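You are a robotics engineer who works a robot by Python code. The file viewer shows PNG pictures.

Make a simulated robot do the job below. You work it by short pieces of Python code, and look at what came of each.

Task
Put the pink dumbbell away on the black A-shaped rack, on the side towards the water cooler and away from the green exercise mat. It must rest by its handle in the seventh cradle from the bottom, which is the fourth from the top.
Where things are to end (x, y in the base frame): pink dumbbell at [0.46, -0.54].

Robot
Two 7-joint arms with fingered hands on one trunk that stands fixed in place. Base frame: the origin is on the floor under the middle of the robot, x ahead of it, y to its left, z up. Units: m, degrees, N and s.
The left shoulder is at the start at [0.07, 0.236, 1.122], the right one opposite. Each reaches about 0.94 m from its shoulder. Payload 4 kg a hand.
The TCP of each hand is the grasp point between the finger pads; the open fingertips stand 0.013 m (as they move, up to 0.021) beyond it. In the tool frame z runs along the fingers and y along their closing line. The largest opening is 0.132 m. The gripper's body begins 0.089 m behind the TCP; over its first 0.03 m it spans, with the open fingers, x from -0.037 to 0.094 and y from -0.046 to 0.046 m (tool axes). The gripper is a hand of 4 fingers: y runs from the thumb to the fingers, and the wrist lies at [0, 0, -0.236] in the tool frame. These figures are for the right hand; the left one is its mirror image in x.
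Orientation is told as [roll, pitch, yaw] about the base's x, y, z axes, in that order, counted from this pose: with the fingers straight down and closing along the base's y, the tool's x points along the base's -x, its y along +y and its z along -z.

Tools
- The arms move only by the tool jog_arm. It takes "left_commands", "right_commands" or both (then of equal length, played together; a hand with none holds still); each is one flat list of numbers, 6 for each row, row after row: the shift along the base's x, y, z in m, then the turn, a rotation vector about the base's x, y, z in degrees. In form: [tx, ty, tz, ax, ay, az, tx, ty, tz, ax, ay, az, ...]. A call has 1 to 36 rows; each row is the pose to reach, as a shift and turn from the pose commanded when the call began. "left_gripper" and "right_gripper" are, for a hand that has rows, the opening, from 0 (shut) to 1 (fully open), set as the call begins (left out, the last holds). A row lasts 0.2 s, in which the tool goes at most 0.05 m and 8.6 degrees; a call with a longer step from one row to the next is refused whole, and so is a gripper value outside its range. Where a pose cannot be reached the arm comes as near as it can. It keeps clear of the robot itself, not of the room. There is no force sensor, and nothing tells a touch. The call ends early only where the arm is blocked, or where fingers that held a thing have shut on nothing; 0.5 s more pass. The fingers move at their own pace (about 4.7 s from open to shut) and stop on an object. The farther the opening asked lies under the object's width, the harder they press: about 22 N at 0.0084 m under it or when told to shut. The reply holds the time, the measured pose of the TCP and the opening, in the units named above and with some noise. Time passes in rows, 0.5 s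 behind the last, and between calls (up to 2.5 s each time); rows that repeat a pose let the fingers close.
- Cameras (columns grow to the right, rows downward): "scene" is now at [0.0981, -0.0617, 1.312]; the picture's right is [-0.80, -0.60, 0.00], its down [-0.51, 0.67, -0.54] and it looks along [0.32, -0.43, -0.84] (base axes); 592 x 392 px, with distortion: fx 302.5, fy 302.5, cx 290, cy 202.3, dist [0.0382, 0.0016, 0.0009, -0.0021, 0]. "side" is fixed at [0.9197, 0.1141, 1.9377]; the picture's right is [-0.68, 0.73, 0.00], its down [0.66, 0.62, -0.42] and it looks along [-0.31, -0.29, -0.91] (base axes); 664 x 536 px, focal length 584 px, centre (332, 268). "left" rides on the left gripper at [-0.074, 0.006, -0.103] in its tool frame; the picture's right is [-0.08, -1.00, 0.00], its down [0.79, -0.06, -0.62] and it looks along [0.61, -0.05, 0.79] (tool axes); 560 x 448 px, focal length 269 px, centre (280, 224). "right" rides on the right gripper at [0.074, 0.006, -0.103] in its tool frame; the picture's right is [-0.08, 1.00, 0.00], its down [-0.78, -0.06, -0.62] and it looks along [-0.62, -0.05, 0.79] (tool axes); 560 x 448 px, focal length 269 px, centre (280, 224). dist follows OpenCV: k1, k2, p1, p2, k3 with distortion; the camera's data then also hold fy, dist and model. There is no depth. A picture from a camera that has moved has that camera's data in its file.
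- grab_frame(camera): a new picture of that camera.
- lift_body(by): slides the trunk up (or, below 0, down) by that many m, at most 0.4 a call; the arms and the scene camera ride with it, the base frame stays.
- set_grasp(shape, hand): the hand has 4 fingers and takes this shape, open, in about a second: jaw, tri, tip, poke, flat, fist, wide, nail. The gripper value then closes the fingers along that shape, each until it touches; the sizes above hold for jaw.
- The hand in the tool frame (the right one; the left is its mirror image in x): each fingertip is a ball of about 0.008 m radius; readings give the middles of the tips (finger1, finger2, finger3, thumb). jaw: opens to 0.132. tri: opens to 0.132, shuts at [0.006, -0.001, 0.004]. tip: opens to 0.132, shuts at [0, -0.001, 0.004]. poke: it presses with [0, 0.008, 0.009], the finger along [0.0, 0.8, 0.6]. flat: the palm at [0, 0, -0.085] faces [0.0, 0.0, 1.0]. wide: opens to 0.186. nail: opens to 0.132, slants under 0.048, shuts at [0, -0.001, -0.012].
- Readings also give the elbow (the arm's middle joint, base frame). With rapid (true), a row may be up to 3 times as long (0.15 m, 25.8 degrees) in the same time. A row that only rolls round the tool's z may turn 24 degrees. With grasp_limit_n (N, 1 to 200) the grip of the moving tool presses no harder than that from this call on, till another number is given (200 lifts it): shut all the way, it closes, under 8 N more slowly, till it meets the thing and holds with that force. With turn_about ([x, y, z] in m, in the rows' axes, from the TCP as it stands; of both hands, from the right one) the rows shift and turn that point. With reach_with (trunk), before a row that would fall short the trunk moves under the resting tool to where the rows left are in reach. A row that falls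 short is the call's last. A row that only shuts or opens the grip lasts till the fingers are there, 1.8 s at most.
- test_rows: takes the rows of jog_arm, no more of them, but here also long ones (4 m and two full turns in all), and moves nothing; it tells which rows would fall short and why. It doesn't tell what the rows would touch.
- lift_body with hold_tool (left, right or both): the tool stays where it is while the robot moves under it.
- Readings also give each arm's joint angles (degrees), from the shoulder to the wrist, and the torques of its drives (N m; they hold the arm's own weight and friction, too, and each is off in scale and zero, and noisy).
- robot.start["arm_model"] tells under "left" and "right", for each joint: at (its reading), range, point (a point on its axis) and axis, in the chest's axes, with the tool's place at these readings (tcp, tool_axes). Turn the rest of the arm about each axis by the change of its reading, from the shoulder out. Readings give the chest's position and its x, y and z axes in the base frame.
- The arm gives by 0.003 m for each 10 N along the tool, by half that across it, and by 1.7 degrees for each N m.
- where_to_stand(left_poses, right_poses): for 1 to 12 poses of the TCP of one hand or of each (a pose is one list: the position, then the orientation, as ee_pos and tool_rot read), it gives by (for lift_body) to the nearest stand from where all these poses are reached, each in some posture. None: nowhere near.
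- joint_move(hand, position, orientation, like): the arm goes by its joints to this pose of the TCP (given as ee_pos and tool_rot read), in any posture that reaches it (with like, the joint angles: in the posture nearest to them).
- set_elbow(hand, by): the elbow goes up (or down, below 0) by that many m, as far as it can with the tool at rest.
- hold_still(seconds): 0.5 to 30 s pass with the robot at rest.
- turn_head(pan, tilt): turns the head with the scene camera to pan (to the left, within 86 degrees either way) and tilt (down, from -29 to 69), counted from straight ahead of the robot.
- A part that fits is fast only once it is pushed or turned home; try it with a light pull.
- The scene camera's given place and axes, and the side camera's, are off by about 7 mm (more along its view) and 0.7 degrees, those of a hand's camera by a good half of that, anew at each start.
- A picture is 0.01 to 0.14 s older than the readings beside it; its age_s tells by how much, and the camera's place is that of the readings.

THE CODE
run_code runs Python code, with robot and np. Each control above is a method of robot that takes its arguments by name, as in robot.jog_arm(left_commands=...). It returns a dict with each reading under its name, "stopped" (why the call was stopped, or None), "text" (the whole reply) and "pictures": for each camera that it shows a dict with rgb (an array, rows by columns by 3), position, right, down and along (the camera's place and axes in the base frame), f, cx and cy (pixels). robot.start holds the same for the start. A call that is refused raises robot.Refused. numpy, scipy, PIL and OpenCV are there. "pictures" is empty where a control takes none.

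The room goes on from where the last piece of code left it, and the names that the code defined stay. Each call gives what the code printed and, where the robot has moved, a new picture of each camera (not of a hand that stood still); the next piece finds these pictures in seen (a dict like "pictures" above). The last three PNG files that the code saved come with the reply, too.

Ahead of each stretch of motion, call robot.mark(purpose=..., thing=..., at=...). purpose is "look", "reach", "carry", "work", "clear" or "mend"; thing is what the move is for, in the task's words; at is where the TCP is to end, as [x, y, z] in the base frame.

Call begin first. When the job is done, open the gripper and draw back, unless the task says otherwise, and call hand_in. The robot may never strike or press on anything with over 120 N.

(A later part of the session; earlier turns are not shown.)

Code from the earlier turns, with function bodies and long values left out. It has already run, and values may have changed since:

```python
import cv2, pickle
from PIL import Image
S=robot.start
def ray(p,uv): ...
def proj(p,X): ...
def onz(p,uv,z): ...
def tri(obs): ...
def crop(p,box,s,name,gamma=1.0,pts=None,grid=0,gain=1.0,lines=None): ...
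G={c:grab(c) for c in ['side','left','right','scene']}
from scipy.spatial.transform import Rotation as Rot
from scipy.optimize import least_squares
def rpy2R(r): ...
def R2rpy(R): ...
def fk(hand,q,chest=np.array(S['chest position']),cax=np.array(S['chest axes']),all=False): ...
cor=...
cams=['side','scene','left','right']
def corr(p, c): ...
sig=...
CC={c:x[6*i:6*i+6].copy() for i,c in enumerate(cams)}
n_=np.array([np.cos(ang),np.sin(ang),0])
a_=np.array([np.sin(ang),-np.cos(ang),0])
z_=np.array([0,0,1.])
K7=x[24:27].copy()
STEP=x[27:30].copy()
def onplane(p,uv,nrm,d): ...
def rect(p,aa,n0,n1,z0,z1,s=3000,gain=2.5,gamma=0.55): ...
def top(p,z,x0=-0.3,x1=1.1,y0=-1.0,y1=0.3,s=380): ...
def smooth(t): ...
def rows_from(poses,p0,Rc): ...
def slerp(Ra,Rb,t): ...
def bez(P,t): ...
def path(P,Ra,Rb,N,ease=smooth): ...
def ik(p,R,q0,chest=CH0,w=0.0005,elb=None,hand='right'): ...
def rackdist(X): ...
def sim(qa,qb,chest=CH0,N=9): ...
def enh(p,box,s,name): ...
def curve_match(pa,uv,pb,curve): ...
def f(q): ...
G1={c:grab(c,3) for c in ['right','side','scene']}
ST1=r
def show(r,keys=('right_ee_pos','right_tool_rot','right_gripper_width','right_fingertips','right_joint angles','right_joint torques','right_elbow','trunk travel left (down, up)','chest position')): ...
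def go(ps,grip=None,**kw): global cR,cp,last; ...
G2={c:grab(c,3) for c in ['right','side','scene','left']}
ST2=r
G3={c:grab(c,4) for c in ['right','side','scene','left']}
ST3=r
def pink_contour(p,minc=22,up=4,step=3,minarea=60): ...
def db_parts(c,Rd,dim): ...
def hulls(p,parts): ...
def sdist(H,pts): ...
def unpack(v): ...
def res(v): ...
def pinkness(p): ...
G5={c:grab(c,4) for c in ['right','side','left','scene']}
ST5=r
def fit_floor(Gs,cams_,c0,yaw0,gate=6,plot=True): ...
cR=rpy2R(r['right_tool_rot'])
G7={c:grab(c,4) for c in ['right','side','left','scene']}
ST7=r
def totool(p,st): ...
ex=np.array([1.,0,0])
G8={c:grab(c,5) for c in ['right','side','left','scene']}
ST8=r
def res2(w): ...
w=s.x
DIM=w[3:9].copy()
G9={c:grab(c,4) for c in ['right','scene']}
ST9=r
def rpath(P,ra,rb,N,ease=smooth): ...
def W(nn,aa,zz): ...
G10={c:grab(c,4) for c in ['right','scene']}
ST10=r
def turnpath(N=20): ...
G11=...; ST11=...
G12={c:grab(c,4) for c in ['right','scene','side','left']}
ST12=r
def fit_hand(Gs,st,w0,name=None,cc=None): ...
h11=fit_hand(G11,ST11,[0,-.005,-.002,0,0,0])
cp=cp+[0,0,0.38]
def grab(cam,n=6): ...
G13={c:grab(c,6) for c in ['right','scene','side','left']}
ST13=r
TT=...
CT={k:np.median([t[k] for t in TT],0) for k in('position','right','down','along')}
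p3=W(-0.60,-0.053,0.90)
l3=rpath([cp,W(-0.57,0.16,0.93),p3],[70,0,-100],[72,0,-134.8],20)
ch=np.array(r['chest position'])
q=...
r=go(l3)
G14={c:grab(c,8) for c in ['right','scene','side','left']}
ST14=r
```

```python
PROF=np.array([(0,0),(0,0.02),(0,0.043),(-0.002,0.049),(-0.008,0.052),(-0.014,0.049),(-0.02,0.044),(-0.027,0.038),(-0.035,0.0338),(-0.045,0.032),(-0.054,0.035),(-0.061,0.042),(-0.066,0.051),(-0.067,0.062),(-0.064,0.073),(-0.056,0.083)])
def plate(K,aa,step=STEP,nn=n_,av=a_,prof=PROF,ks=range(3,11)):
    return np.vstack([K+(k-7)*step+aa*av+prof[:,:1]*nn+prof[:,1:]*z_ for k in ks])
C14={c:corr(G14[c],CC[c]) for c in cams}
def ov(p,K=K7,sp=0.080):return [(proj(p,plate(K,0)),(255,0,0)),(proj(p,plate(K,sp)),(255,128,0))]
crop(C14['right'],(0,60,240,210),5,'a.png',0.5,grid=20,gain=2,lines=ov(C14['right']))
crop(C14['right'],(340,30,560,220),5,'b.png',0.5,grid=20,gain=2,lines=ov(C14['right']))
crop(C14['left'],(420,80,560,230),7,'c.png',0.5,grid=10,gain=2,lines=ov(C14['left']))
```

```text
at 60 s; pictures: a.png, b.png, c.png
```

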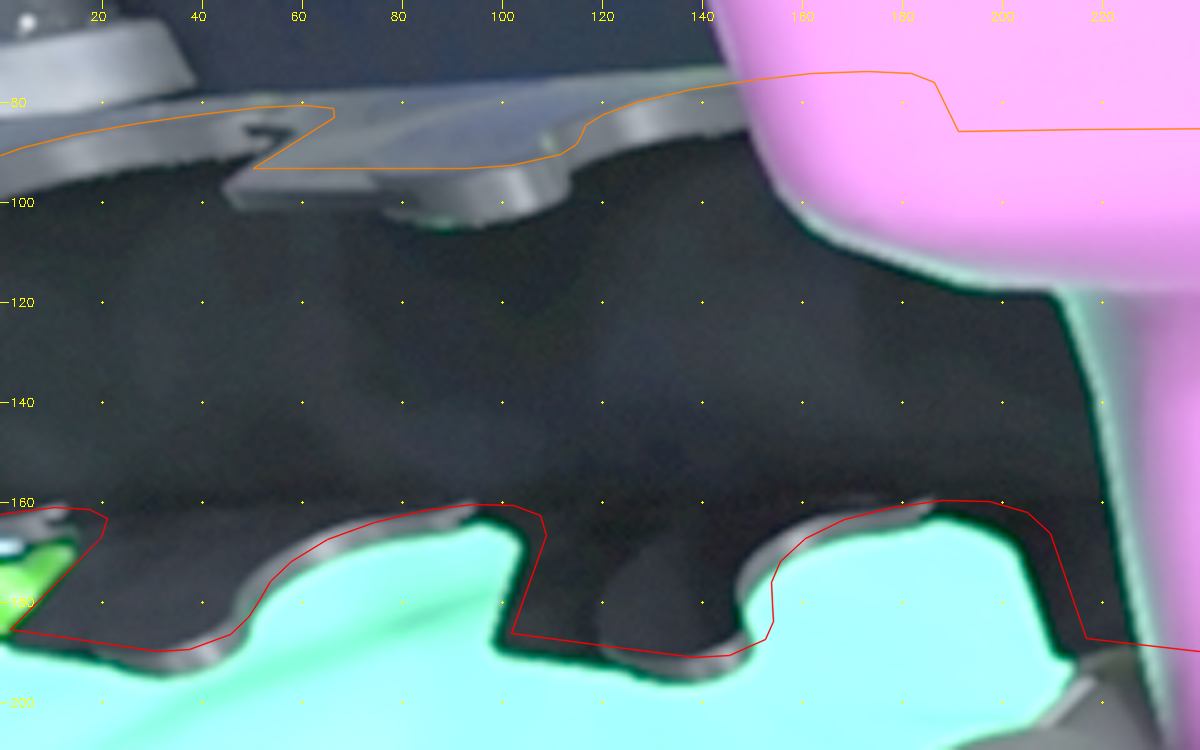

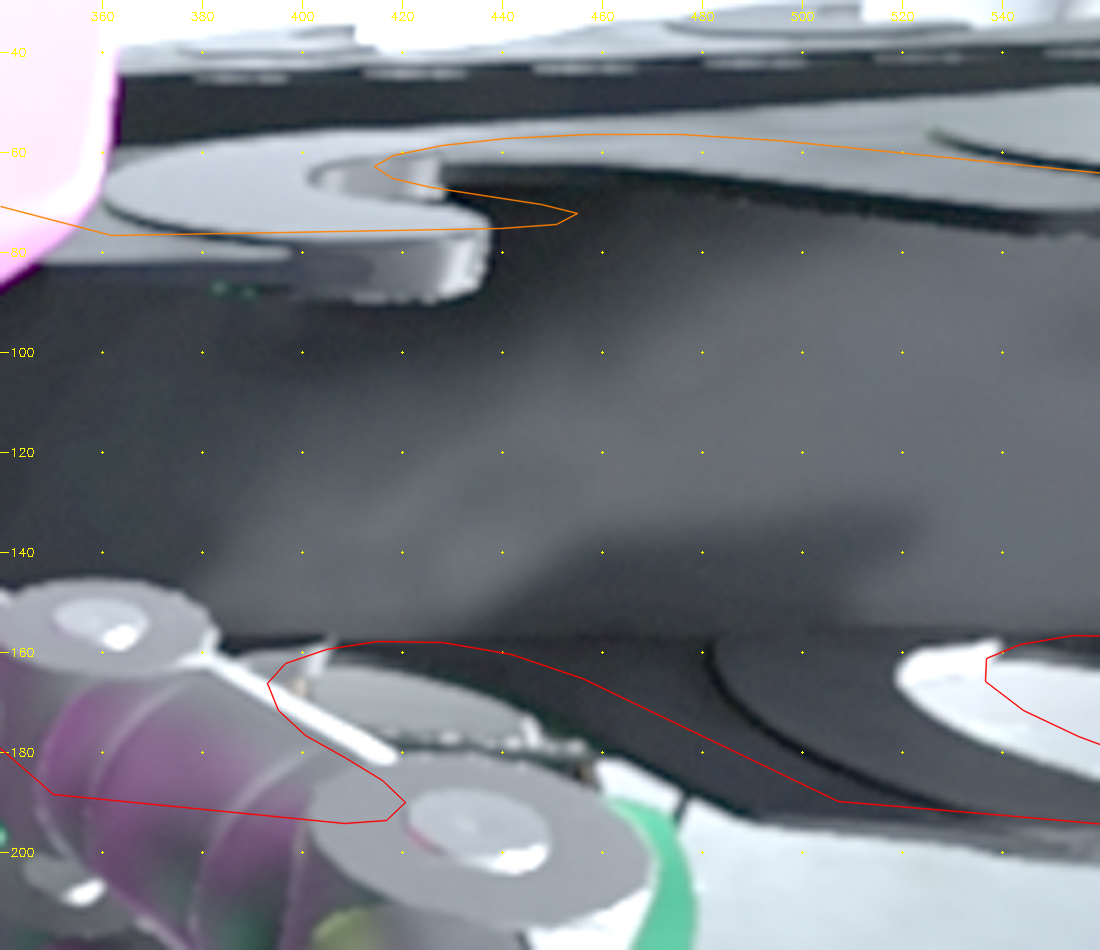

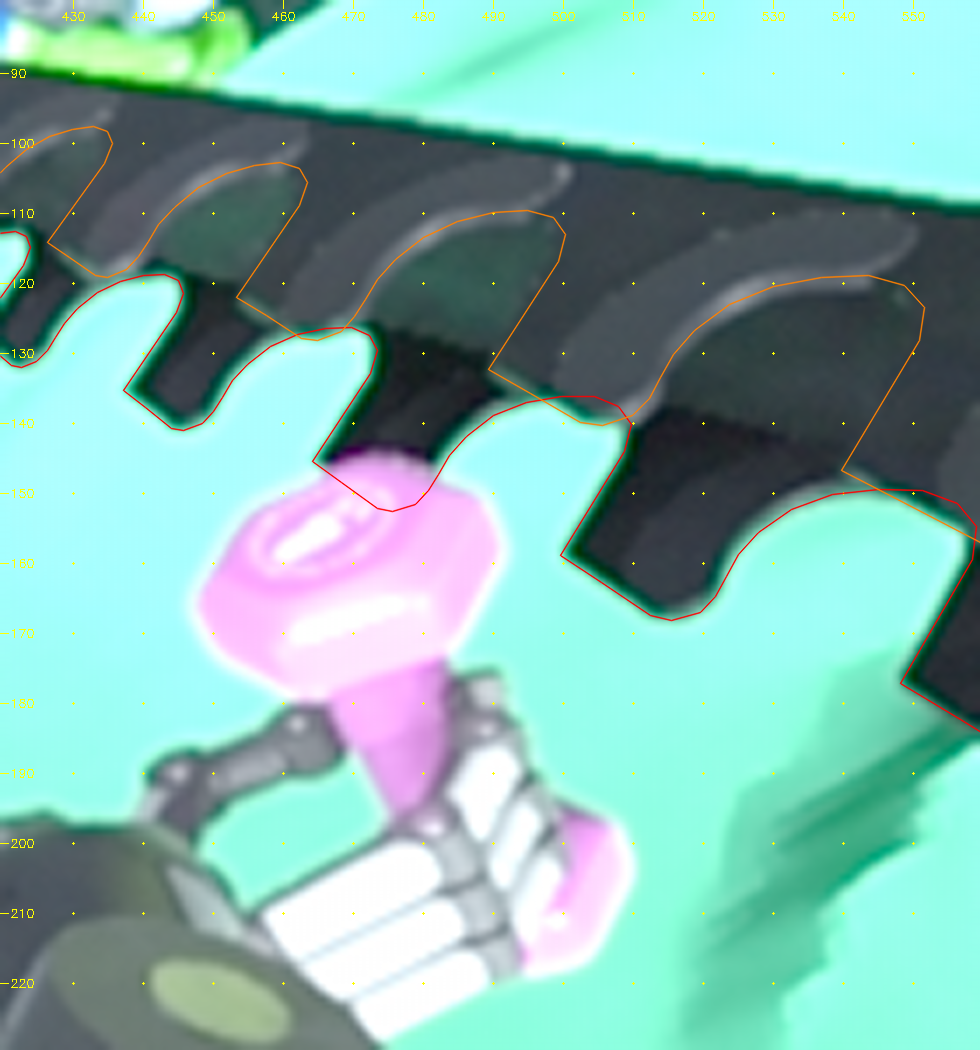

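```python
def camfromtool(p,st):
    R=rpy2R(st['right_tool_rot']);q=dict(p);q['position']=np.array(st['right_ee_pos'])+R@CT['position']
    for k in('right','down','along'):q[k]=R@CT[k]
    return q
def poly_d(L,uv):
    a=L[:-1];b=L[1:];d=b-a;t=np.clip(((uv-a)*d).sum(1)/(d*d).sum(1),0,1);e=uv-(a+d*t[:,None]);i=np.argmin((e*e).sum(1))
    return np.sign(d[i,0]*e[i,1]-d[i,1]*e[i,0])*np.linalg.norm(e[i])
V={'side':('side',G14['side']),'left0':('left',G['left']),'left':('left',G14['left']),'right':('right',G14['right']),'scene':('scene',G14['scene'])}
# corners: view, k, plate(-1 far,+1 near), face (+1 toward +a), uv
CO=[('side',k,-1,1,uv) for k,uv in cor['side'].items()]+[('left0',k,-1,0,uv) for k,uv in cor['left'].items()]
CO+=[('left',5,-1,0,(438,135.3)),('left',7,-1,0,(500.3,158.5)),('left',8,-1,0,(548.5,176.7)),
 ('right',6,-1,-1,(98.5,190)),('right',7,-1,-1,(210.5,190.5)),('right',9,-1,-1,(490,194)),('right',6,1,1,(44,97)),('right',6,1,-1,(47.5,101))]
# edge points: view, plate, face, liner?, uv, k
ED=[('right',1,1,1,(437,74.5),8),('right',1,1,1,(415,77.2),8),('right',1,-1,1,(415,90),8),('right',1,1,0,(370,82),8),('right',1,-1,0,(370,86.5),8),
 ('right',1,1,1,(88,93.5),6),('right',1,-1,1,(88,105),6),('right',1,1,1,(401.5,64.5),8),('right',-1,1,1,(518.5,165),9),('right',-1,-1,1,(133,196.2),6),('right',-1,-1,1,(30,194.5),5),
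 ('right',-1,1,1,(147,178),6),('right',-1,-1,1,(160,170),6),('right',-1,-1,1,(60,174),5),('right',1,1,0,(450,62.5),8),('right',1,1,0,(500,66),8),('right',1,-1,0,(520,74),8),('right',-1,-1,0,(195,165),6),('right',-1,1,0,(430,166),8),
 ('side',-1,-1,1,(214,16.5),10),('side',1,-1,1,(211,52),10),('side',-1,-1,1,(195,26),10),('side',-1,1,1,(195,28.7),10),('side',1,-1,1,(192,60.3),10),('side',1,1,1,(192,64),10),
 ('side',-1,-1,1,(235,63.7),9),('side',1,-1,1,(233,97.5),9),('side',1,1,1,(215,107.7),9),('side',1,-1,1,(215,104.5),9),('side',-1,-1,1,(253,102.7),8),('side',1,-1,1,(252,134.7),8),('side',-1,-1,1,(268,136),7),('side',1,-1,1,(267,166),7),('side',1,1,1,(251,174),7)]
Rt=rpy2R(ST14['right_tool_rot']);tp_=np.array(ST14['right_ee_pos'])
mkd=lambda h:db_parts(tp_+Rt@h[:3],Rt@Rot.from_euler('xyz',h[3:6],degrees=True).as_matrix(),DIM)
h0=np.array([0.002,-0.005,-0.003,-8,0.7,0])
KD={}
for nm,gt in(('right',5),('side',2.5),('left',2.5),('scene',2)):
    c,p=V[nm];k=pink_contour(p,step=2 if nm!='right' else 5,minarea=25);KD[nm]=k[np.abs(sdist(hulls(corr(p,CC[c]),mkd(h0)),k))<gt]
def rackp(y):
    an=np.radians(y[3]);nn=np.array([np.cos(an),np.sin(an),0]);av=np.array([np.sin(an),-np.cos(an),0])
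    prof=PROF.copy();prof[2:8,1]+=y[9];prof[8:12,1]+=y[10];prof[12:,0]+=y[11];prof[14:,1]+=y[12]
    return W(*y[:3]),nn,av,y[4]*nn+y[5]*z_,prof
def camsof(y):
    cc={c:y[19+6*i:25+6*i] for i,c in enumerate(cams)};CV={nm:corr(p,cc[c]) for nm,(c,p) in V.items()}
    CV['left0']['position']=CV['left0']['position']+y[43:46];return cc,CV
def res3(y):
    K,nn,av,st,prof=rackp(y);h,tp,tl=y[6:9];cc,CV=camsof(y);r=[]
    for nm,k,pl,fc,uv in CO:r.append((proj(CV[nm],K+(k-7)*st+(pl*h+fc*tp)*av)[0]-uv)/(0.5 if nm!='right' else 1.0))
    for nm,pl,fc,li,uv,k in ED:
        L=proj(CV[nm],plate(K,pl*h+fc*(tl if li else tp),st,nn,av,prof,ks=(k,k+1))[:17]);r.append([poly_d(L,np.array(uv,float))/(0.5 if nm!='right' else 0.8)])
    parts=mkd(y[13:19])
    for nm in KD:r.append(sdist(hulls(CV[nm],parts),KD[nm])/(1.5 if nm=='right' else 1.0))
    r+=[(cc[c]-CC[c])/((0.4 if c=='right' else 0.7)*sig[c]) for c in cams]+[y[43:46]/0.0015,y[9:13]/0.003]
    return np.concatenate(r)
y0=np.r_[-0.672,-0.053,0.812,135.2,-0.02,0.111,0.04,0.0015,0.004,0,0,0,0,h0,np.concatenate([CC[c] for c in cams]),0,0,0]
xs=np.r_[[.005]*3,1,[.002]*9,[.005]*3,[2]*3,np.tile([.005]*3+[.5]*3,4),[.002]*3]
s=least_squares(res3,y0,loss='soft_l1',x_scale=xs);y=s.x;sd=np.sqrt(np.diag(np.linalg.inv(s.jac.T@s.jac)))
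print(y[:19]);print(sd[:19]);print(y[19:43].reshape(4,6)-np.array([CC[c] for c in cams]));print(s.fun[:2*len(CO)+len(ED)].round(1))
K,nn,av,st,prof=rackp(y);cc,CV=camsof(y);dbw=tp_+Rt@y[13:16];axw=Rt@Rot.from_euler('xyz',y[16:19],degrees=True).as_matrix()[:,0]
print('dumbbell rel. corner7 (n,a,z)',(dbw-K)@nn,(dbw-K)@av,(dbw-K)[2],'axis',np.degrees(axw@nn),np.degrees(axw[2]))
print('seat',K-0.045*nn+z_*(prof[9,1]+0.015))
def ovl(p):return [(proj(p,plate(K,pl*y[6]+fc*y[8],st,nn,av,prof)),col) for pl in(-1,1) for fc,col in((-1,(255,0,0)),(1,(255,160,0)))]+[(h,(0,255,0)) for h,_ in hulls(p,mkd(y[13:19]))]
crop(CV['right'],(0,0,560,380),2.4,'a.png',0.5,gain=1.6,lines=ovl(CV['right']))
crop(CV['side'],(200,80,360,200),7,'b.png',0.5,gain=1.3,lines=ovl(CV['side']))
crop(CV['scene'],(230,60,350,200),7,'c.png',0.5,gain=1.5,lines=ovl(CV['scene']))
```

```text
[ -0.6822  -0.0607   0.8023 135.2324  -0.0209   0.1144   0.0414   0.0013
   0.0034   0.0004  -0.0011  -0.0005  -0.0015  -0.0015  -0.0061   0.0008
 -10.3478   0.2324   0.0067]
[0.0029 0.0025 0.002  0.3596 0.0003 0.0006 0.0003 0.0002 0.0002 0.0006
 0.0009 0.002  0.0031 0.0023 0.0012 0.0028 0.7833 0.2    0.1284]
[[-0.001   0.0007 -0.0255 -0.0936 -0.1303 -0.3075]
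 [ 0.0005 -0.0004  0.0003  0.1197  0.0203  0.1646]
 [-0.0043  0.0005 -0.0117 -0.0988 -0.0418 -0.1684]
 [-0.0004  0.0002  0.005  -0.1042  0.1004 -0.031 ]]
[ 0.   0.1 -0.  -0.4  0.  -0.1 -0.2 -0.  -0.2  0.3 -0.2  0.4  0.3 -0.
  0.2  0.2 -0.5  0.1  0.   0.3 -1.2  0.9  0.6  0.8  0.6 -0.5  0.5 -0.8
 -0.5 -0.5 -0.5 -0.4 -0.3 -0.5 -0.3 -0.  -0.1 -0.1  0.1 -0.   0.1  0.8
 -0.   0.6  1.5 -0.1 -0.  -0.7  0.5 -0.5  0.1 -0.   0.2 -0.4  1.4  1.
 -2.7 -0.5 -0.8  0.4 -0.8 -0.   0.3 -1.1  0.2 -1.   1.7  0.2 -0.2  0.3
  0.6  1.5  0.3 -0.  -0.8 -0.5  0.2  0.  -0.8 -0.2 -0.3 -0.2]
dumbbell rel. corner7 (n,a,z) 0.08351726053951138 0.007160384857932415 0.09309105694727537 axis 0.28644526758563005 0.17857410059718642
seat [ 0.4733 -0.5555  0.8482]
at 60 s; pictures: a.png, b.png, c.png
```

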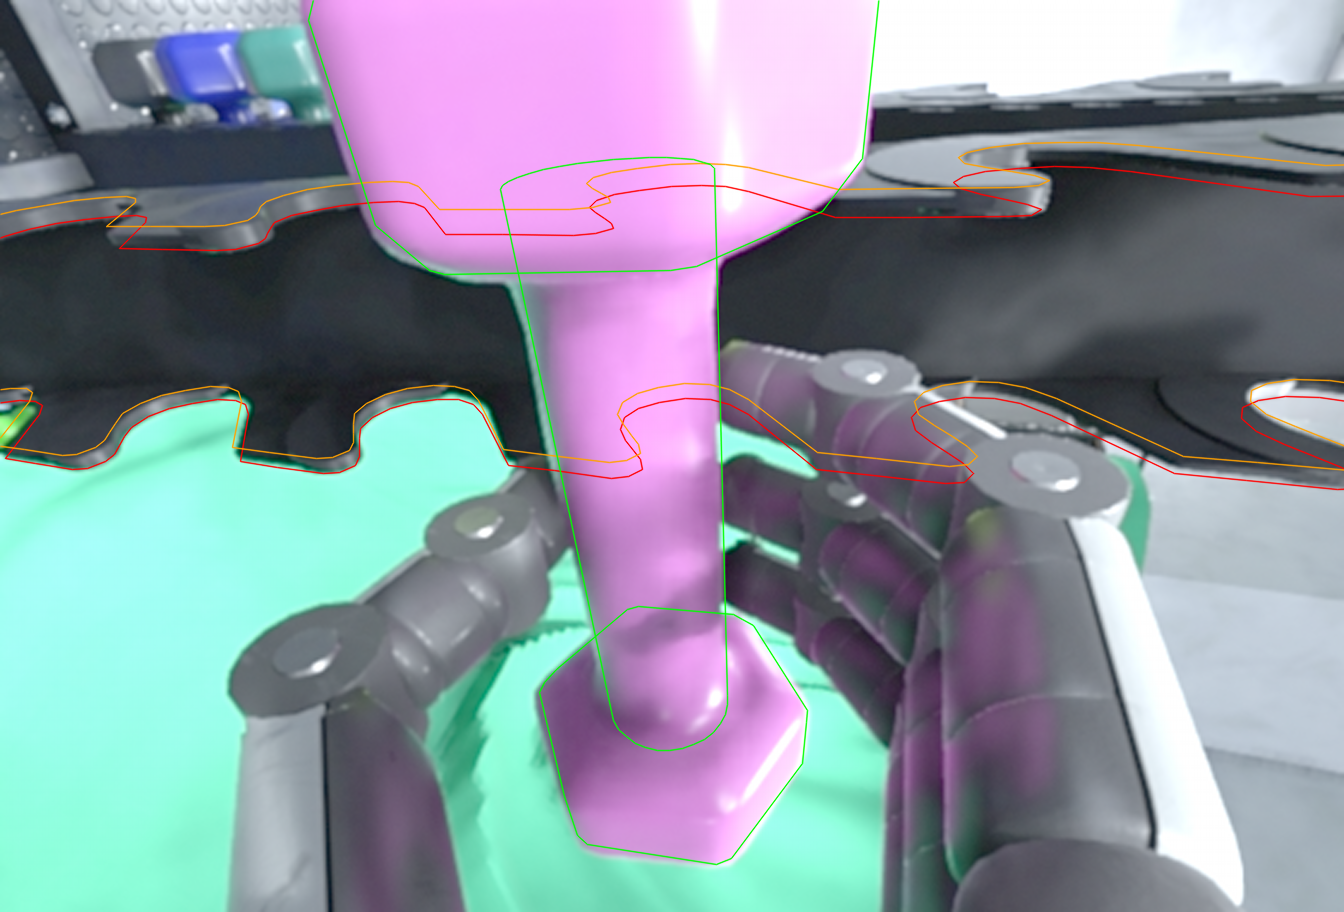

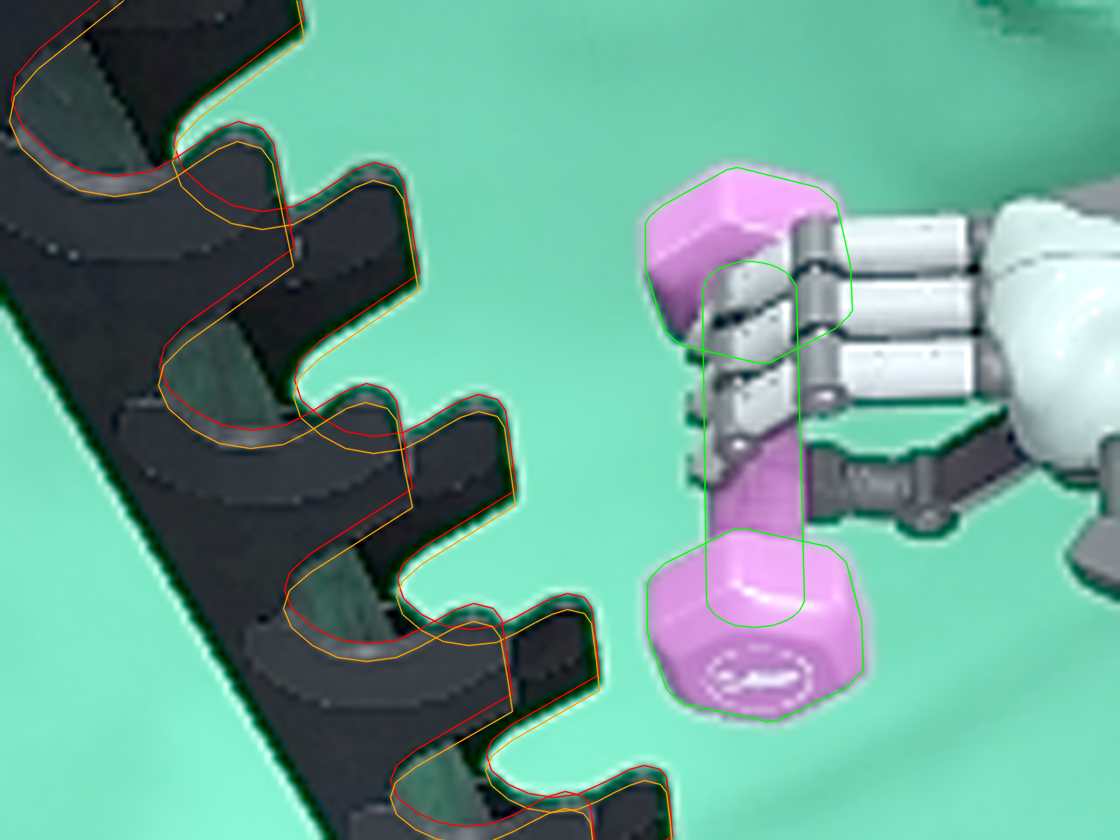

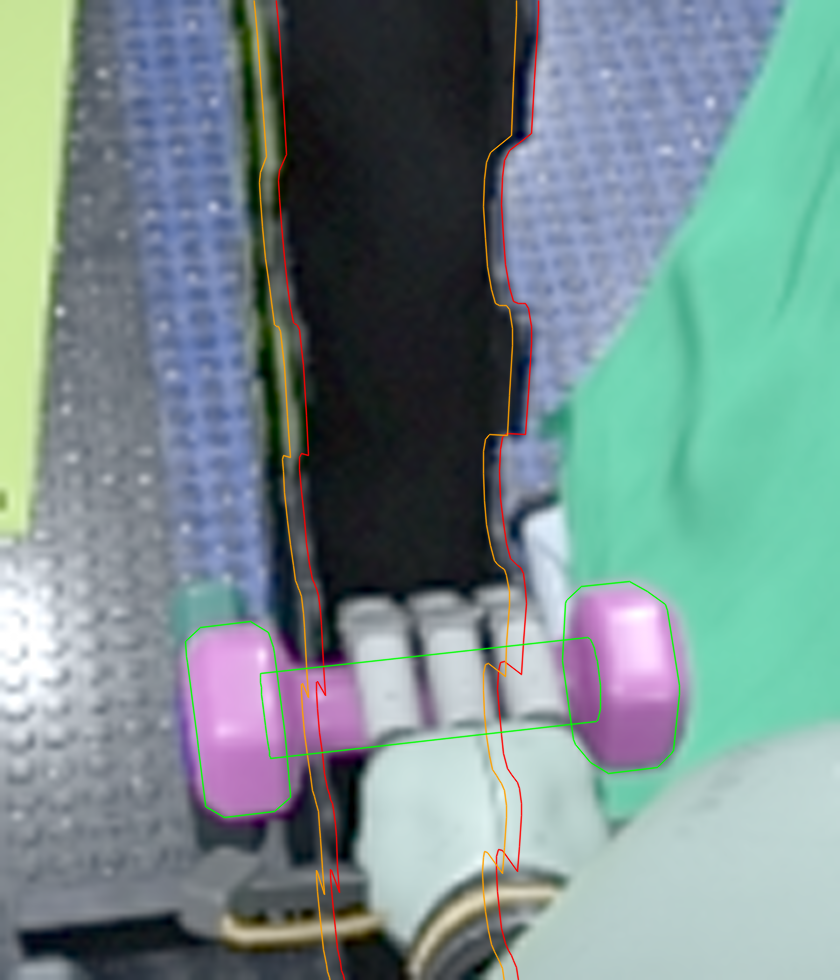

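```python
def mkd2(y):return db_parts(tp_+Rt@y[13:16],Rt@Rot.from_euler('xyz',y[16:19],degrees=True).as_matrix(),DIM*y[46])
def res4(y,use_t=False):
    K,nn,av,st,prof=rackp(y);h,tp,tl=y[6:9];cc,CV=camsof(y);r=[]
    for nm,k,pl,fc,uv in CO:r.append((proj(CV[nm],K+(k-7)*st+(pl*h+fc*tp)*av)[0]-uv)/(0.5 if nm!='right' else 1.0))
    for nm,pl,fc,li,uv,k in ED:
        L=proj(CV[nm],plate(K,pl*h+fc*(tl if li else tp),st,nn,av,prof,ks=(k,k+1))[:17]);r.append([poly_d(L,np.array(uv,float))/(0.5 if nm!='right' else 0.8)])
    parts=mkd2(y)
    for i,nm in enumerate(KD):
        e=(sdist(hulls(CV[nm],parts),KD[nm])-y[47+i])/(1.5 if nm=='right' else 1.0);r.append(e/(1+e*e)**0.25)
    r+=[(cc[c]-CC[c])/((0.4 if c=='right' else 0.7)*sig[c]) for c in cams]+[y[43:46]/0.0015,y[9:13]/0.003,y[47:51]/0.7,[(y[46]-1)/0.03,(y[14]+0.006)/0.001,(y[15]+0.002)/0.002]]
    if use_t:r.append(((K-0.045*nn)[:2]-[0.46,-0.54])/0.004)
    return np.concatenate(r)
for ut in (False,True):
    s=least_squares(res4,np.r_[y0,1,0,0,0,0],x_scale=np.r_[xs,.03,[.5]*4],args=(ut,));y=s.x;sd=np.sqrt(np.diag(np.linalg.inv(s.jac.T@s.jac)))
    print(s.cost,y[:19],y[46:]);print(y[19:43].reshape(4,6)-np.array([CC[c] for c in cams]))
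    K,nn,av,st,prof=rackp(y);cc,CV=camsof(y);dbw=tp_+Rt@y[13:16];axw=Rt@Rot.from_euler('xyz',y[16:19],degrees=True).as_matrix()[:,0]
    print('dumbbell rel. corner7 (n,a,z)',(dbw-K)@nn,(dbw-K)@av,(dbw-K)[2],'axis',np.degrees(axw@nn),np.degrees(axw[2]),'tcp a',(tp_-K)@av)
    print('seat',K-0.045*nn+z_*(prof[9,1]+0.015))
# web position, from its junction with the far plate
for nm,uv in[('side',(180,22)),('side',(197,57)),('side',(212,85)),('side',(220,100)),('left',(510,137.5)),('left',(535,144)),('right',(450,156.5))]:
    X=onplane(CV[nm],uv,av,K@av-y[6]+y[7])-K;print(nm,X@nn,X[2],'web n at seat height',X@nn-(X[2]-0.047)*y[4]/y[5])
```

```text
91.14046517887958 [ -0.6761  -0.0567   0.806  135.6351  -0.0205   0.112    0.0407   0.0012
   0.0035  -0.0006  -0.0014   0.0016  -0.0033   0.0016  -0.0055  -0.0039
 -10.1554   0.4149  -0.1198] [ 0.9935 -1.642  -0.9004 -0.8881 -0.1941]
[[-0.0006 -0.0006 -0.0001 -0.0057 -0.0478 -0.269 ]
 [-0.0003  0.      0.0027  0.0101 -0.0885  0.0768]
 [-0.001  -0.0002 -0.0003 -0.1247  0.0007 -0.2101]
 [-0.0004 -0.0001  0.0014 -0.1265  0.1313 -0.0728]]
dumbbell rel. corner7 (n,a,z) 0.08168352613236789 0.006821350896887853 0.09142011879047018 axis 0.09648808831898804 0.11506818311099329 tcp a 0.005171192591422502
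seat [ 0.472  -0.5481  0.8516]
97.18845588851573 [ -0.675   -0.0564   0.8065 135.607   -0.0205   0.1118   0.0406   0.0012
   0.0035  -0.0007  -0.0015   0.0016  -0.0034   0.0018  -0.0055  -0.0049
 -10.1343   0.4042  -0.1185] [ 0.9922 -1.6424 -0.8949 -0.8848 -0.1922]
[[-0.0005 -0.0006  0.0012  0.0052 -0.0124 -0.2558]
 [-0.0003  0.0002  0.0028 -0.0193 -0.0926  0.0771]
 [-0.0011 -0.0001  0.0002 -0.1492 -0.0306 -0.1978]
 [-0.0005  0.0003  0.0007 -0.1403  0.1215 -0.0792]]
dumbbell rel. corner7 (n,a,z) 0.08144002761162576 0.006754465419147647 0.09121195489522071 axis 0.11399254896552304 0.11290894087598656 tcp a 0.004883746496341305
seat [ 0.4713 -0.5471  0.852 ]
side -0.13035150725973768 0.3801272165191354 web n at seat height -0.06915005355073109
side -0.11744442089766076 0.2980020285964362 web n at seat height -0.07133083944212351
side -0.10290937203502283 0.22296666724145342 web n at seat height -0.07058113433641569
side -0.09442005748824447 0.1787683728511763 web n at seat height -0.07021184041241406
left -0.04773481472353671 -0.044506336476703434 web n at seat height -0.06454617248192646
left -0.060216777919746396 0.01568682871642013 web n at seat height -0.06596956996963922
right -0.1006274042351135 0.20372685391608059 web n at seat height -0.07183386585320146
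at 60 s; pictures: none, as the robot has not moved
```

```python
pt=totool(CV['right'],ST14)
dip=onplane(pt,(359,154),ex,0.0325);pip=onplane(pt,(435,196),ex,0.0335);ip=onplane(pt,(199,217),ex,0.0095);mp=onplane(pt,(128,272),ex,0.0105);print(dip,pip,ip,mp)
hc=np.array([0.0016,-0.0055,-0.0035])
def chain(P,rad):
    out=[]
    for (a,ra),(b,rb) in zip(zip(P[:-1],rad[:-1]),zip(P[1:],rad[1:])):
        for t in np.linspace(0,1,8):out.append((a+(b-a)*t,ra+(rb-ra)*t))
    return out
FING=chain([np.array([0,0.0148,0.0042]),dip,pip],[0.008,0.0095,0.0105]);THB=chain([np.array([0,-0.0265,0.004]),ip,mp],[0.009,0.0105,0.012])
PL=np.vstack([prof+(k-7)*y[4:6] for k in(6,7,8,9)])
def to2d(X,tilt):
    d=X-hc;c,s_=np.cos(np.radians(tilt)),np.sin(np.radians(tilt));return np.array([-(d[2]*c+d[1]*s_),d[1]*c-d[2]*s_])
h_now=np.array([(dbw-K)@nn,(dbw-K)[2]])
A2=np.array([0.018,0.078]);B2=np.array([-0.0435,0.0505])
P1=[bez([h_now,[0.04,0.08],A2],t) for t in np.linspace(0,1,4)];P2=[bez([A2,[-0.02,0.079],[-0.03,0.066],B2],t) for t in np.linspace(0,1,10)]
im=np.full((900,1100,3),255,np.uint8);f2=lambda q:(int((q[0]+0.11)*5000),int((0.16-q[1])*5000))
cv2.polylines(im,[np.array([f2(q) for q in PL],np.int32)],False,(0,0,0),2)
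cv2.line(im,f2((-0.069-0.183*0.11,0.157)),f2((-0.069+0.183*0.07,-0.023)),(120,120,120),2)
for tilt in(18,12):
  for i,h in enumerate(P2+[np.array([-0.0445,0.0454])]):
    ch_=abs(poly_d(PL,h))-0.0148;cf=min(abs(poly_d(PL,h+to2d(X,tilt)))-r_ for X,r_ in FING)
    cw=min((h+to2d(X,tilt))[0]+0.069+0.183*((h+to2d(X,tilt))[1]-0.047)-r_ for X,r_ in FING+THB)
    print(tilt,h.round(3),'handle %.4f fingers %.4f web %.4f'%(ch_,cf,cw))
    if tilt==18:
      cv2.circle(im,f2(h),74,(255,0,255),1)
      if i in(3,10):
        for X,r_ in FING+THB:cv2.circle(im,f2(h+to2d(X,tilt)),int(r_*5000),(0,120,255) if i==3 else (0,160,0),1)
Image.fromarray(im).save('a.png')
```

```text
[ 0.0325  0.0312 -0.0111] [ 0.0335  0.0448 -0.0432] [ 0.0095 -0.0351 -0.0141] [ 0.0105 -0.0521 -0.0451]
18 [0.018 0.078] handle 0.0210 fingers 0.0214 web 0.0742
18 [0.006 0.078] handle 0.0154 fingers 0.0106 web 0.0625
18 [-0.004  0.077] handle 0.0110 fingers 0.0018 web 0.0524
18 [-0.012  0.075] handle 0.0090 fingers -0.0051 web 0.0437
18 [-0.019  0.072] handle 0.0086 fingers -0.0094 web 0.0362
18 [-0.025  0.069] handle 0.0083 fingers -0.0090 web 0.0297
18 [-0.03   0.065] handle 0.0081 fingers -0.0090 web 0.0237
18 [-0.035  0.06 ] handle 0.0077 fingers -0.0096 web 0.0183
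18 [-0.039  0.056] handle 0.0069 fingers -0.0103 web 0.0130
18 [-0.044  0.05 ] handle 0.0046 fingers -0.0102 web 0.0076
18 [-0.044  0.045] handle -0.0005 fingers -0.0077 web 0.0057
12 [0.018 0.078] handle 0.0210 fingers 0.0230 web 0.0763
12 [0.006 0.078] handle 0.0154 fingers 0.0126 web 0.0646
12 [-0.004  0.077] handle 0.0110 fingers 0.0044 web 0.0545
12 [-0.012  0.075] handle 0.0090 fingers -0.0020 web 0.0458
12 [-0.019  0.072] handle 0.0086 fingers -0.0068 web 0.0383
12 [-0.025  0.069] handle 0.0083 fingers -0.0085 web 0.0317
12 [-0.03   0.065] handle 0.0081 fingers -0.0092 web 0.0258
12 [-0.035  0.06 ] handle 0.0077 fingers -0.0092 web 0.0204
12 [-0.039  0.056] handle 0.0069 fingers -0.0088 web 0.0151
12 [-0.044  0.05 ] handle 0.0046 fingers -0.0082 web 0.0097
12 [-0.044  0.045] handle -0.0005 fingers -0.0052 web 0.0078
at 60 s; pictures: a.png
```

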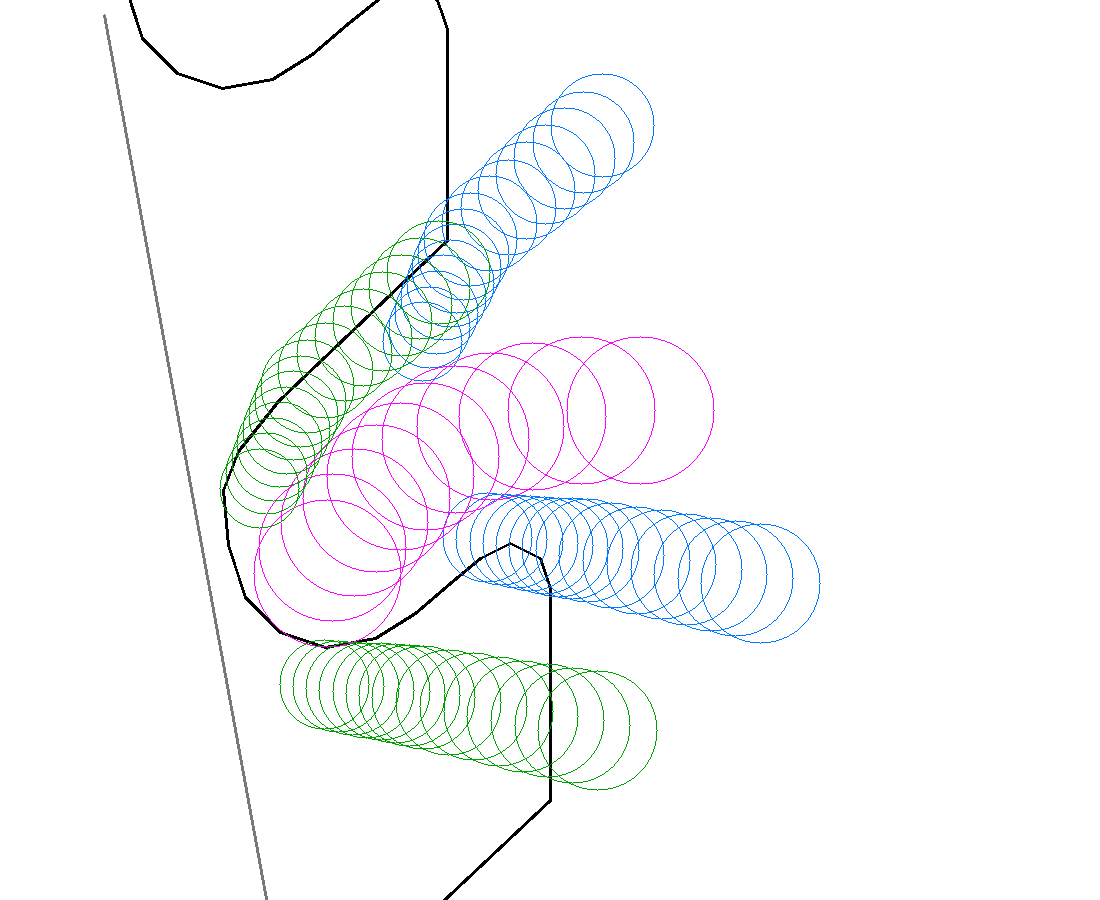

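```python
Rp=rpy2R([74,0,-134.6])
off=cp-tp_   # commanded minus measured
def tcp_for(h2,aa=0.0,R=Rp): return K+h2[0]*nn+h2[1]*z_+aa*av-R@(hc*[0,1,1])+off
A2=np.array([0.014,0.078])
print(off,cp,tcp_for(h_now,0.0052,cR))
pa=tcp_for(A2,-0.0003)
robot.mark(purpose='carry',thing='pink dumbbell',at=tcp_for([-0.0445,0.045]).tolist())
r=go(path([cp,tcp_for([0.045,0.080],0.0),pa],cR,Rp,8))
G15={c:grab(c,8) for c in ['right','scene','side','left']};ST15=r
C15={c:corr(G15[c],cc[c]) for c in cams}
def ovl2(p,stt):
    R=rpy2R(stt['right_tool_rot']);t=np.array(stt['right_ee_pos'])
    return [(proj(p,plate(K,pl*y[6]+fc*y[8],st,nn,av,prof,ks=range(5,10))[:-12]),col) for pl in(-1,1) for fc,col in((-1,(255,0,0)),(1,(255,160,0)))]+[(h,(0,255,0)) for h,_ in hulls(p,db_parts(t+R@y[13:16],R@Rot.from_euler('xyz',y[16:19],degrees=True).as_matrix(),DIM))]
crop(C15['right'],(0,0,560,380),2.4,'a.png',0.5,gain=1.6,lines=ovl2(C15['right'],r),grid=40)
crop(C15['side'],(200,90,340,210),8,'b.png',0.5,gain=1.3,lines=ovl2(C15['side'],r))
crop(C15['scene'],(235,80,345,190),9,'c.png',0.5,gain=1.5,lines=ovl2(C15['scene'],r))
```

```text
[-0.0005 -0.0008 -0.0014] [ 0.3884 -0.4604  0.9   ] [ 0.3877 -0.4593  0.9004]
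stopped None t 62.1
  right_ee_pos [0.4297, -0.5097, 0.8877]
  right_tool_rot [73.4, -0.1, -134.7]
  right_gripper_width 0.0245
  right_fingertips [[0.023, 0.0146, 0.0033], [0.0, 0.015, 0.0045], [-0.0229, 0.0146, 0.0042], [0.0004, -0.027, 0.0038]]
  right_joint angles [-28.6, 28.7, -12.2, 116.1, 61.9, -29.0, 17.4]
  right_joint torques [7.14, 11.98, 9.36, 14.26, 2.07, 4.88, 0.19]
  right_elbow [-0.0489, -0.3995, 1.0143]
  trunk travel left (down, up) [-0.781, 0.159]
  chest position [0.0055, -0.0032, 1.3006]
at 62 s; pictures: scene, right, side, a.png, b.png, c.png
```

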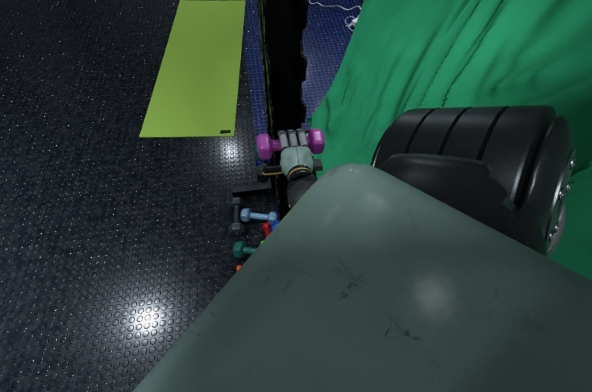

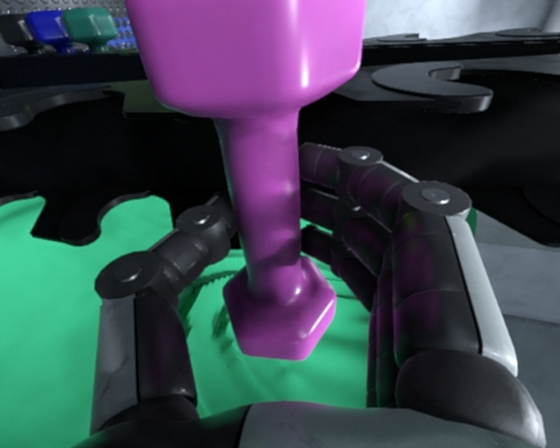

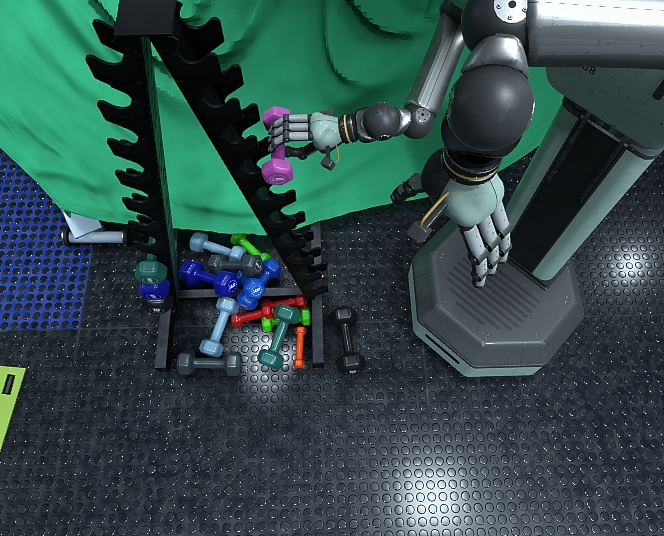

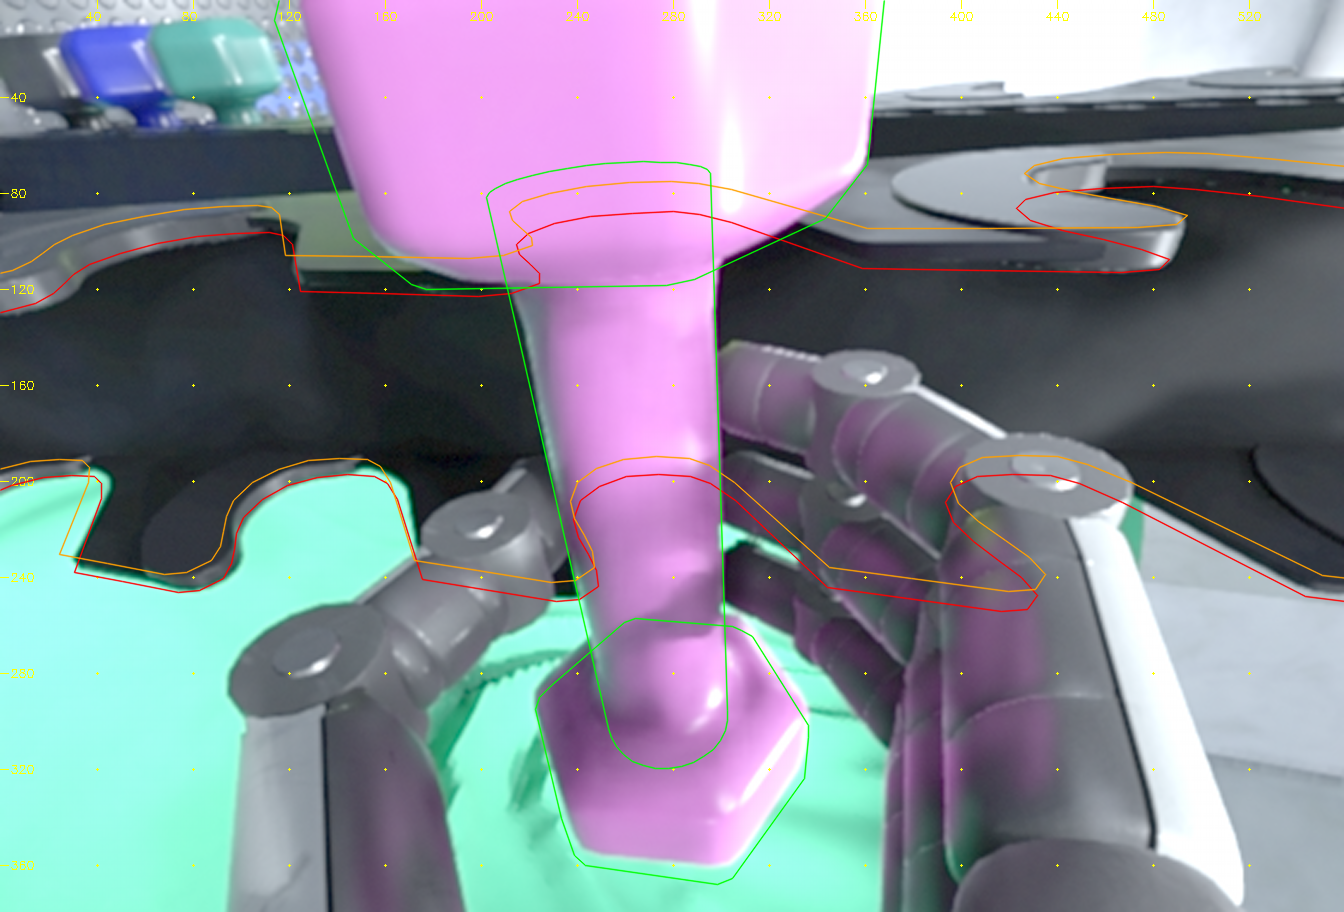

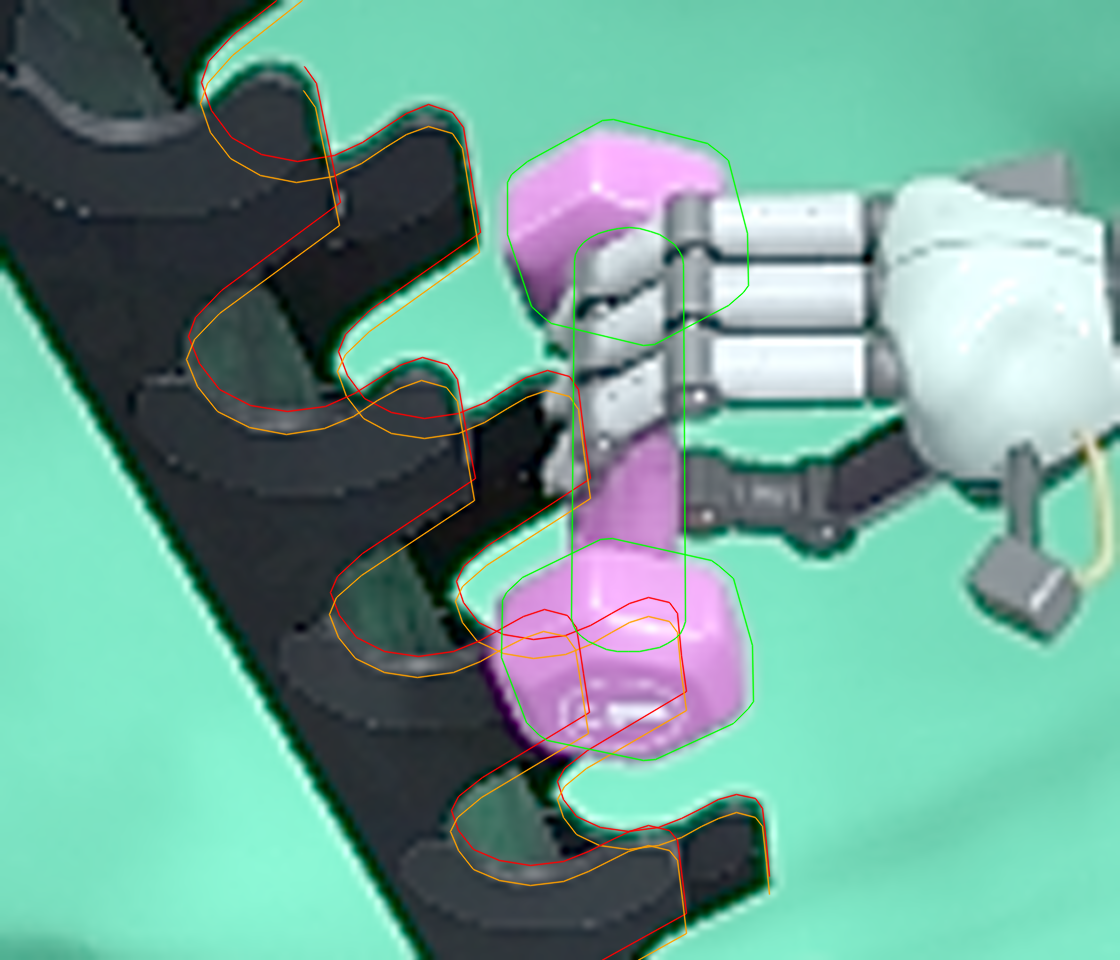

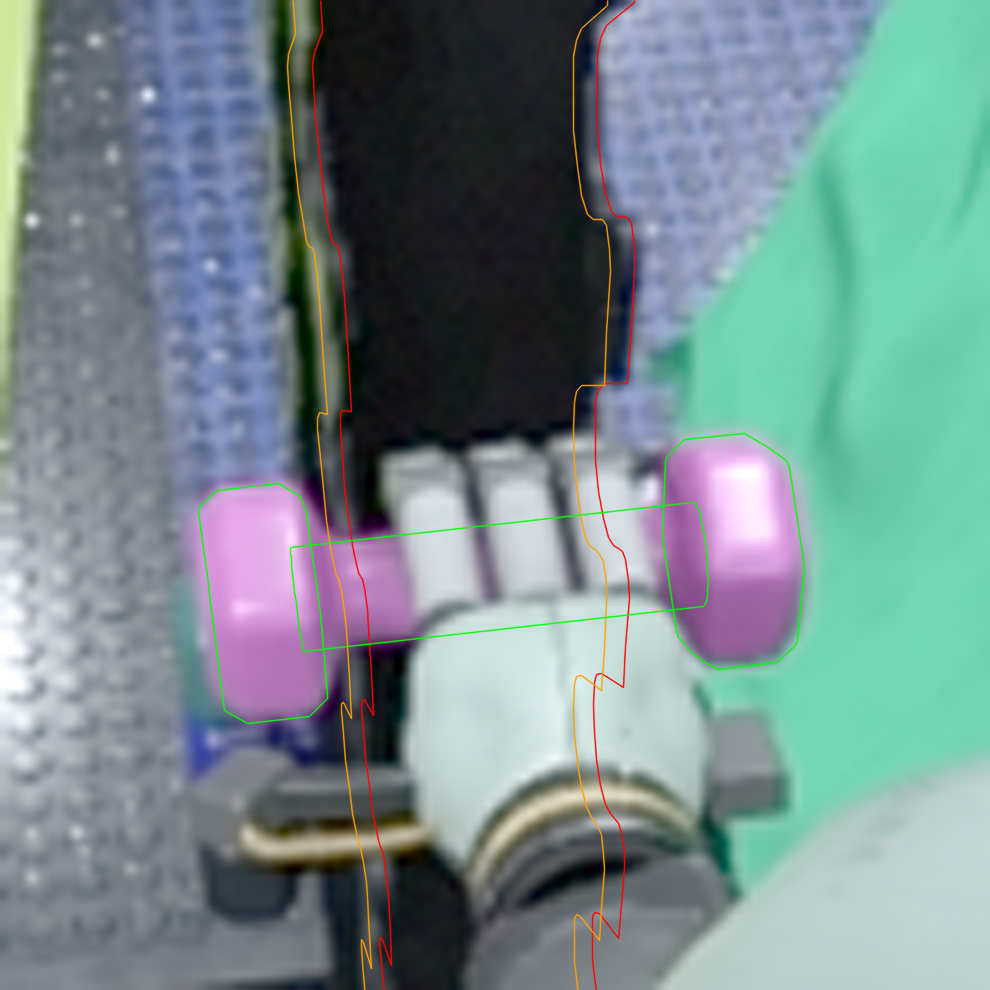

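```python
def Mof(p):return np.stack([p['right'],p['down'],p['along']],1)
db_cam=Mof(CV['right']).T@(dbw-CV['right']['position']);ax_cam=Mof(CV['right']).T@axw
def state(Gs,stt):
    p=corr(Gs['right'],cc['right']);d=p['position']+Mof(p)@db_cam-K;ax=Mof(p)@ax_cam
    R=Mof(Gs['right'])@Mof(CT).T;t=Gs['right']['position']-R@CT['position']-K;t2=np.array(stt['right_ee_pos'])-K;t3=cp-K
    f=lambda d:np.array([d@nn,d@av,d[2]])
    print('dumbbell',f(d),'axis',np.degrees(f(ax))[[0,2]],'tcp by cam',f(t),'read',f(t2),'cmd',f(t3),'rpy',R2rpy(R));return f(d)
state(G14,ST14);d15=state(G15,ST15)
# independent check: dumbbell from the three other cameras, finger joints by triangulation
R15=rpy2R(ST15['right_tool_rot'])@Rot.from_euler('xyz',y[16:19],degrees=True).as_matrix();c0=K+d15[0]*nn+d15[1]*av+d15[2]*z_
kk={c:pink_contour(C15[c],step=1,minarea=25) for c in('side','left','scene')};kk={c:k[np.abs(sdist(hulls(C15[c],db_parts(c0,R15,DIM)),k))<2.5] for c,k in kk.items()}
s=least_squares(lambda e:np.concatenate([sdist(hulls(C15[c],db_parts(c0+e[0]*nn+e[1]*av+e[2]*z_,R15,DIM)),k)-e[3+i] for i,(c,k) in enumerate(kk.items())]),np.zeros(6),loss='cauchy',x_scale=[.003]*3+[1]*3);print(s.x)
X,rr=tri([(C15['right'],(435,196)),(C15['side'],(286.9,139.2))]);print(rr,(X-K)@nn,(X-K)@av,(X-K)[2])
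X,rr=tri([(C15['right'],(360.5,154.5)),(C15['side'],(275,145))]);print(rr,(X-K)@nn,(X-K)@av,(X-K)[2])
```

```text
dumbbell [0.0814 0.0067 0.0912] axis [0.1156 0.1175] tcp by cam [0.0763 0.005  0.0947] read [0.0751 0.0049 0.0949] cmd [ 0.0089 -0.0012  0.0809] rpy [  71.6488   -0.0339 -134.716 ]
dumbbell [0.0141 0.0001 0.0774] axis [ 0.1218 -0.0386] tcp by cam [ 0.0091 -0.0017  0.081 ] read [ 0.0109 -0.0024  0.0812] cmd [ 0.0089 -0.0012  0.0809] rpy [  73.4563   -0.1729 -134.7154]
[ 0.0008  0.0007 -0.0014 -1.0199 -0.1552 -0.424 ]
[array([1.8, 3.9]), array([-0.2,  0.5])] 0.0395339370234835 0.03250663743832501 0.13631056371678363
[array([1.5, 2.9]), array([-0.1,  0.6])] 0.013399381344829313 0.031217914434970878 0.1156337533388172
at 62 s; pictures: none, as the robot has not moved
```

```python
base=cp.copy()
def rel(n2,z2,da=0.0008):return base+(n2-d15[0])*nn+(z2-d15[2])*z_+da*av
ctrl=[(0.0141,0.0774),(-0.022,0.080),(-0.040,0.062),(-0.0437,0.0415)]
for t in np.linspace(0,1,11):
    h=bez(ctrl,t);print(h.round(4),round(abs(poly_d(PL,h))-0.0148,4))
ins=path([base]+[rel(*c) for c in ctrl[1:]],cR,cR,14)
robot.mark(purpose='carry',thing='pink dumbbell',at=ins[-1][0].tolist())
r=go(ins)
G16={c:grab(c,6) for c in ['right','scene','side','left']};ST16=r;d16=state(G16,r)
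C16={c:corr(G16[c],cc[c]) for c in cams}
crop(C16['right'],(0,0,560,448),2,'a.png',0.5,gain=1.6)
crop(C16['side'],(190,90,330,210),8,'b.png',0.5,gain=1.3)
crop(C16['left'],(440,70,560,210),7,'c.png',0.5,gain=1.5)
```

```text
[0.0141 0.0774] 0.0185
[0.0038 0.0776] 0.014
[-0.0054  0.0766] 0.0107
[-0.0136  0.0747] 0.0093
[-0.0208  0.0718] 0.0093
[-0.027   0.0681] 0.0089
[-0.0322  0.0637] 0.0087
[-0.0364  0.0588] 0.0077
[-0.0397  0.0534] 0.0056
[-0.0422  0.0476] 0.0015
[-0.0437  0.0415] -0.0042
stopped None t 65.4
  right_ee_pos [0.4725, -0.5492, 0.8541]
  right_tool_rot [74.0, 0.0, -134.7]
  right_gripper_width 0.0247
  right_fingertips [[0.0233, 0.0165, 0.004], [0.0001, 0.0164, 0.0039], [-0.0238, 0.0162, 0.0034], [0.0001, -0.0237, 0.004]]
  right_joint angles [-21.7, 30.7, -10.7, 103.1, 53.7, -28.5, 27.4]
  right_joint torques [4.33, 9.87, 5.24, 9.5, 1.17, 1.78, 0.3]
  right_elbow [-0.0118, -0.411, 1.0098]
  trunk travel left (down, up) [-0.781, 0.159]
  chest position [0.0047, -0.0025, 1.3008]
dumbbell [-0.0429  0.0005  0.0458] axis [-0.0022 -0.0033] tcp by cam [-0.0479 -0.0013  0.0495] read [-0.0473 -0.0007  0.0476] cmd [-0.0489 -0.0004  0.045 ] rpy [  74.0463   -0.1377 -134.839 ]
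at 65 s; pictures: scene, right, side, a.png, b.png, c.png
```

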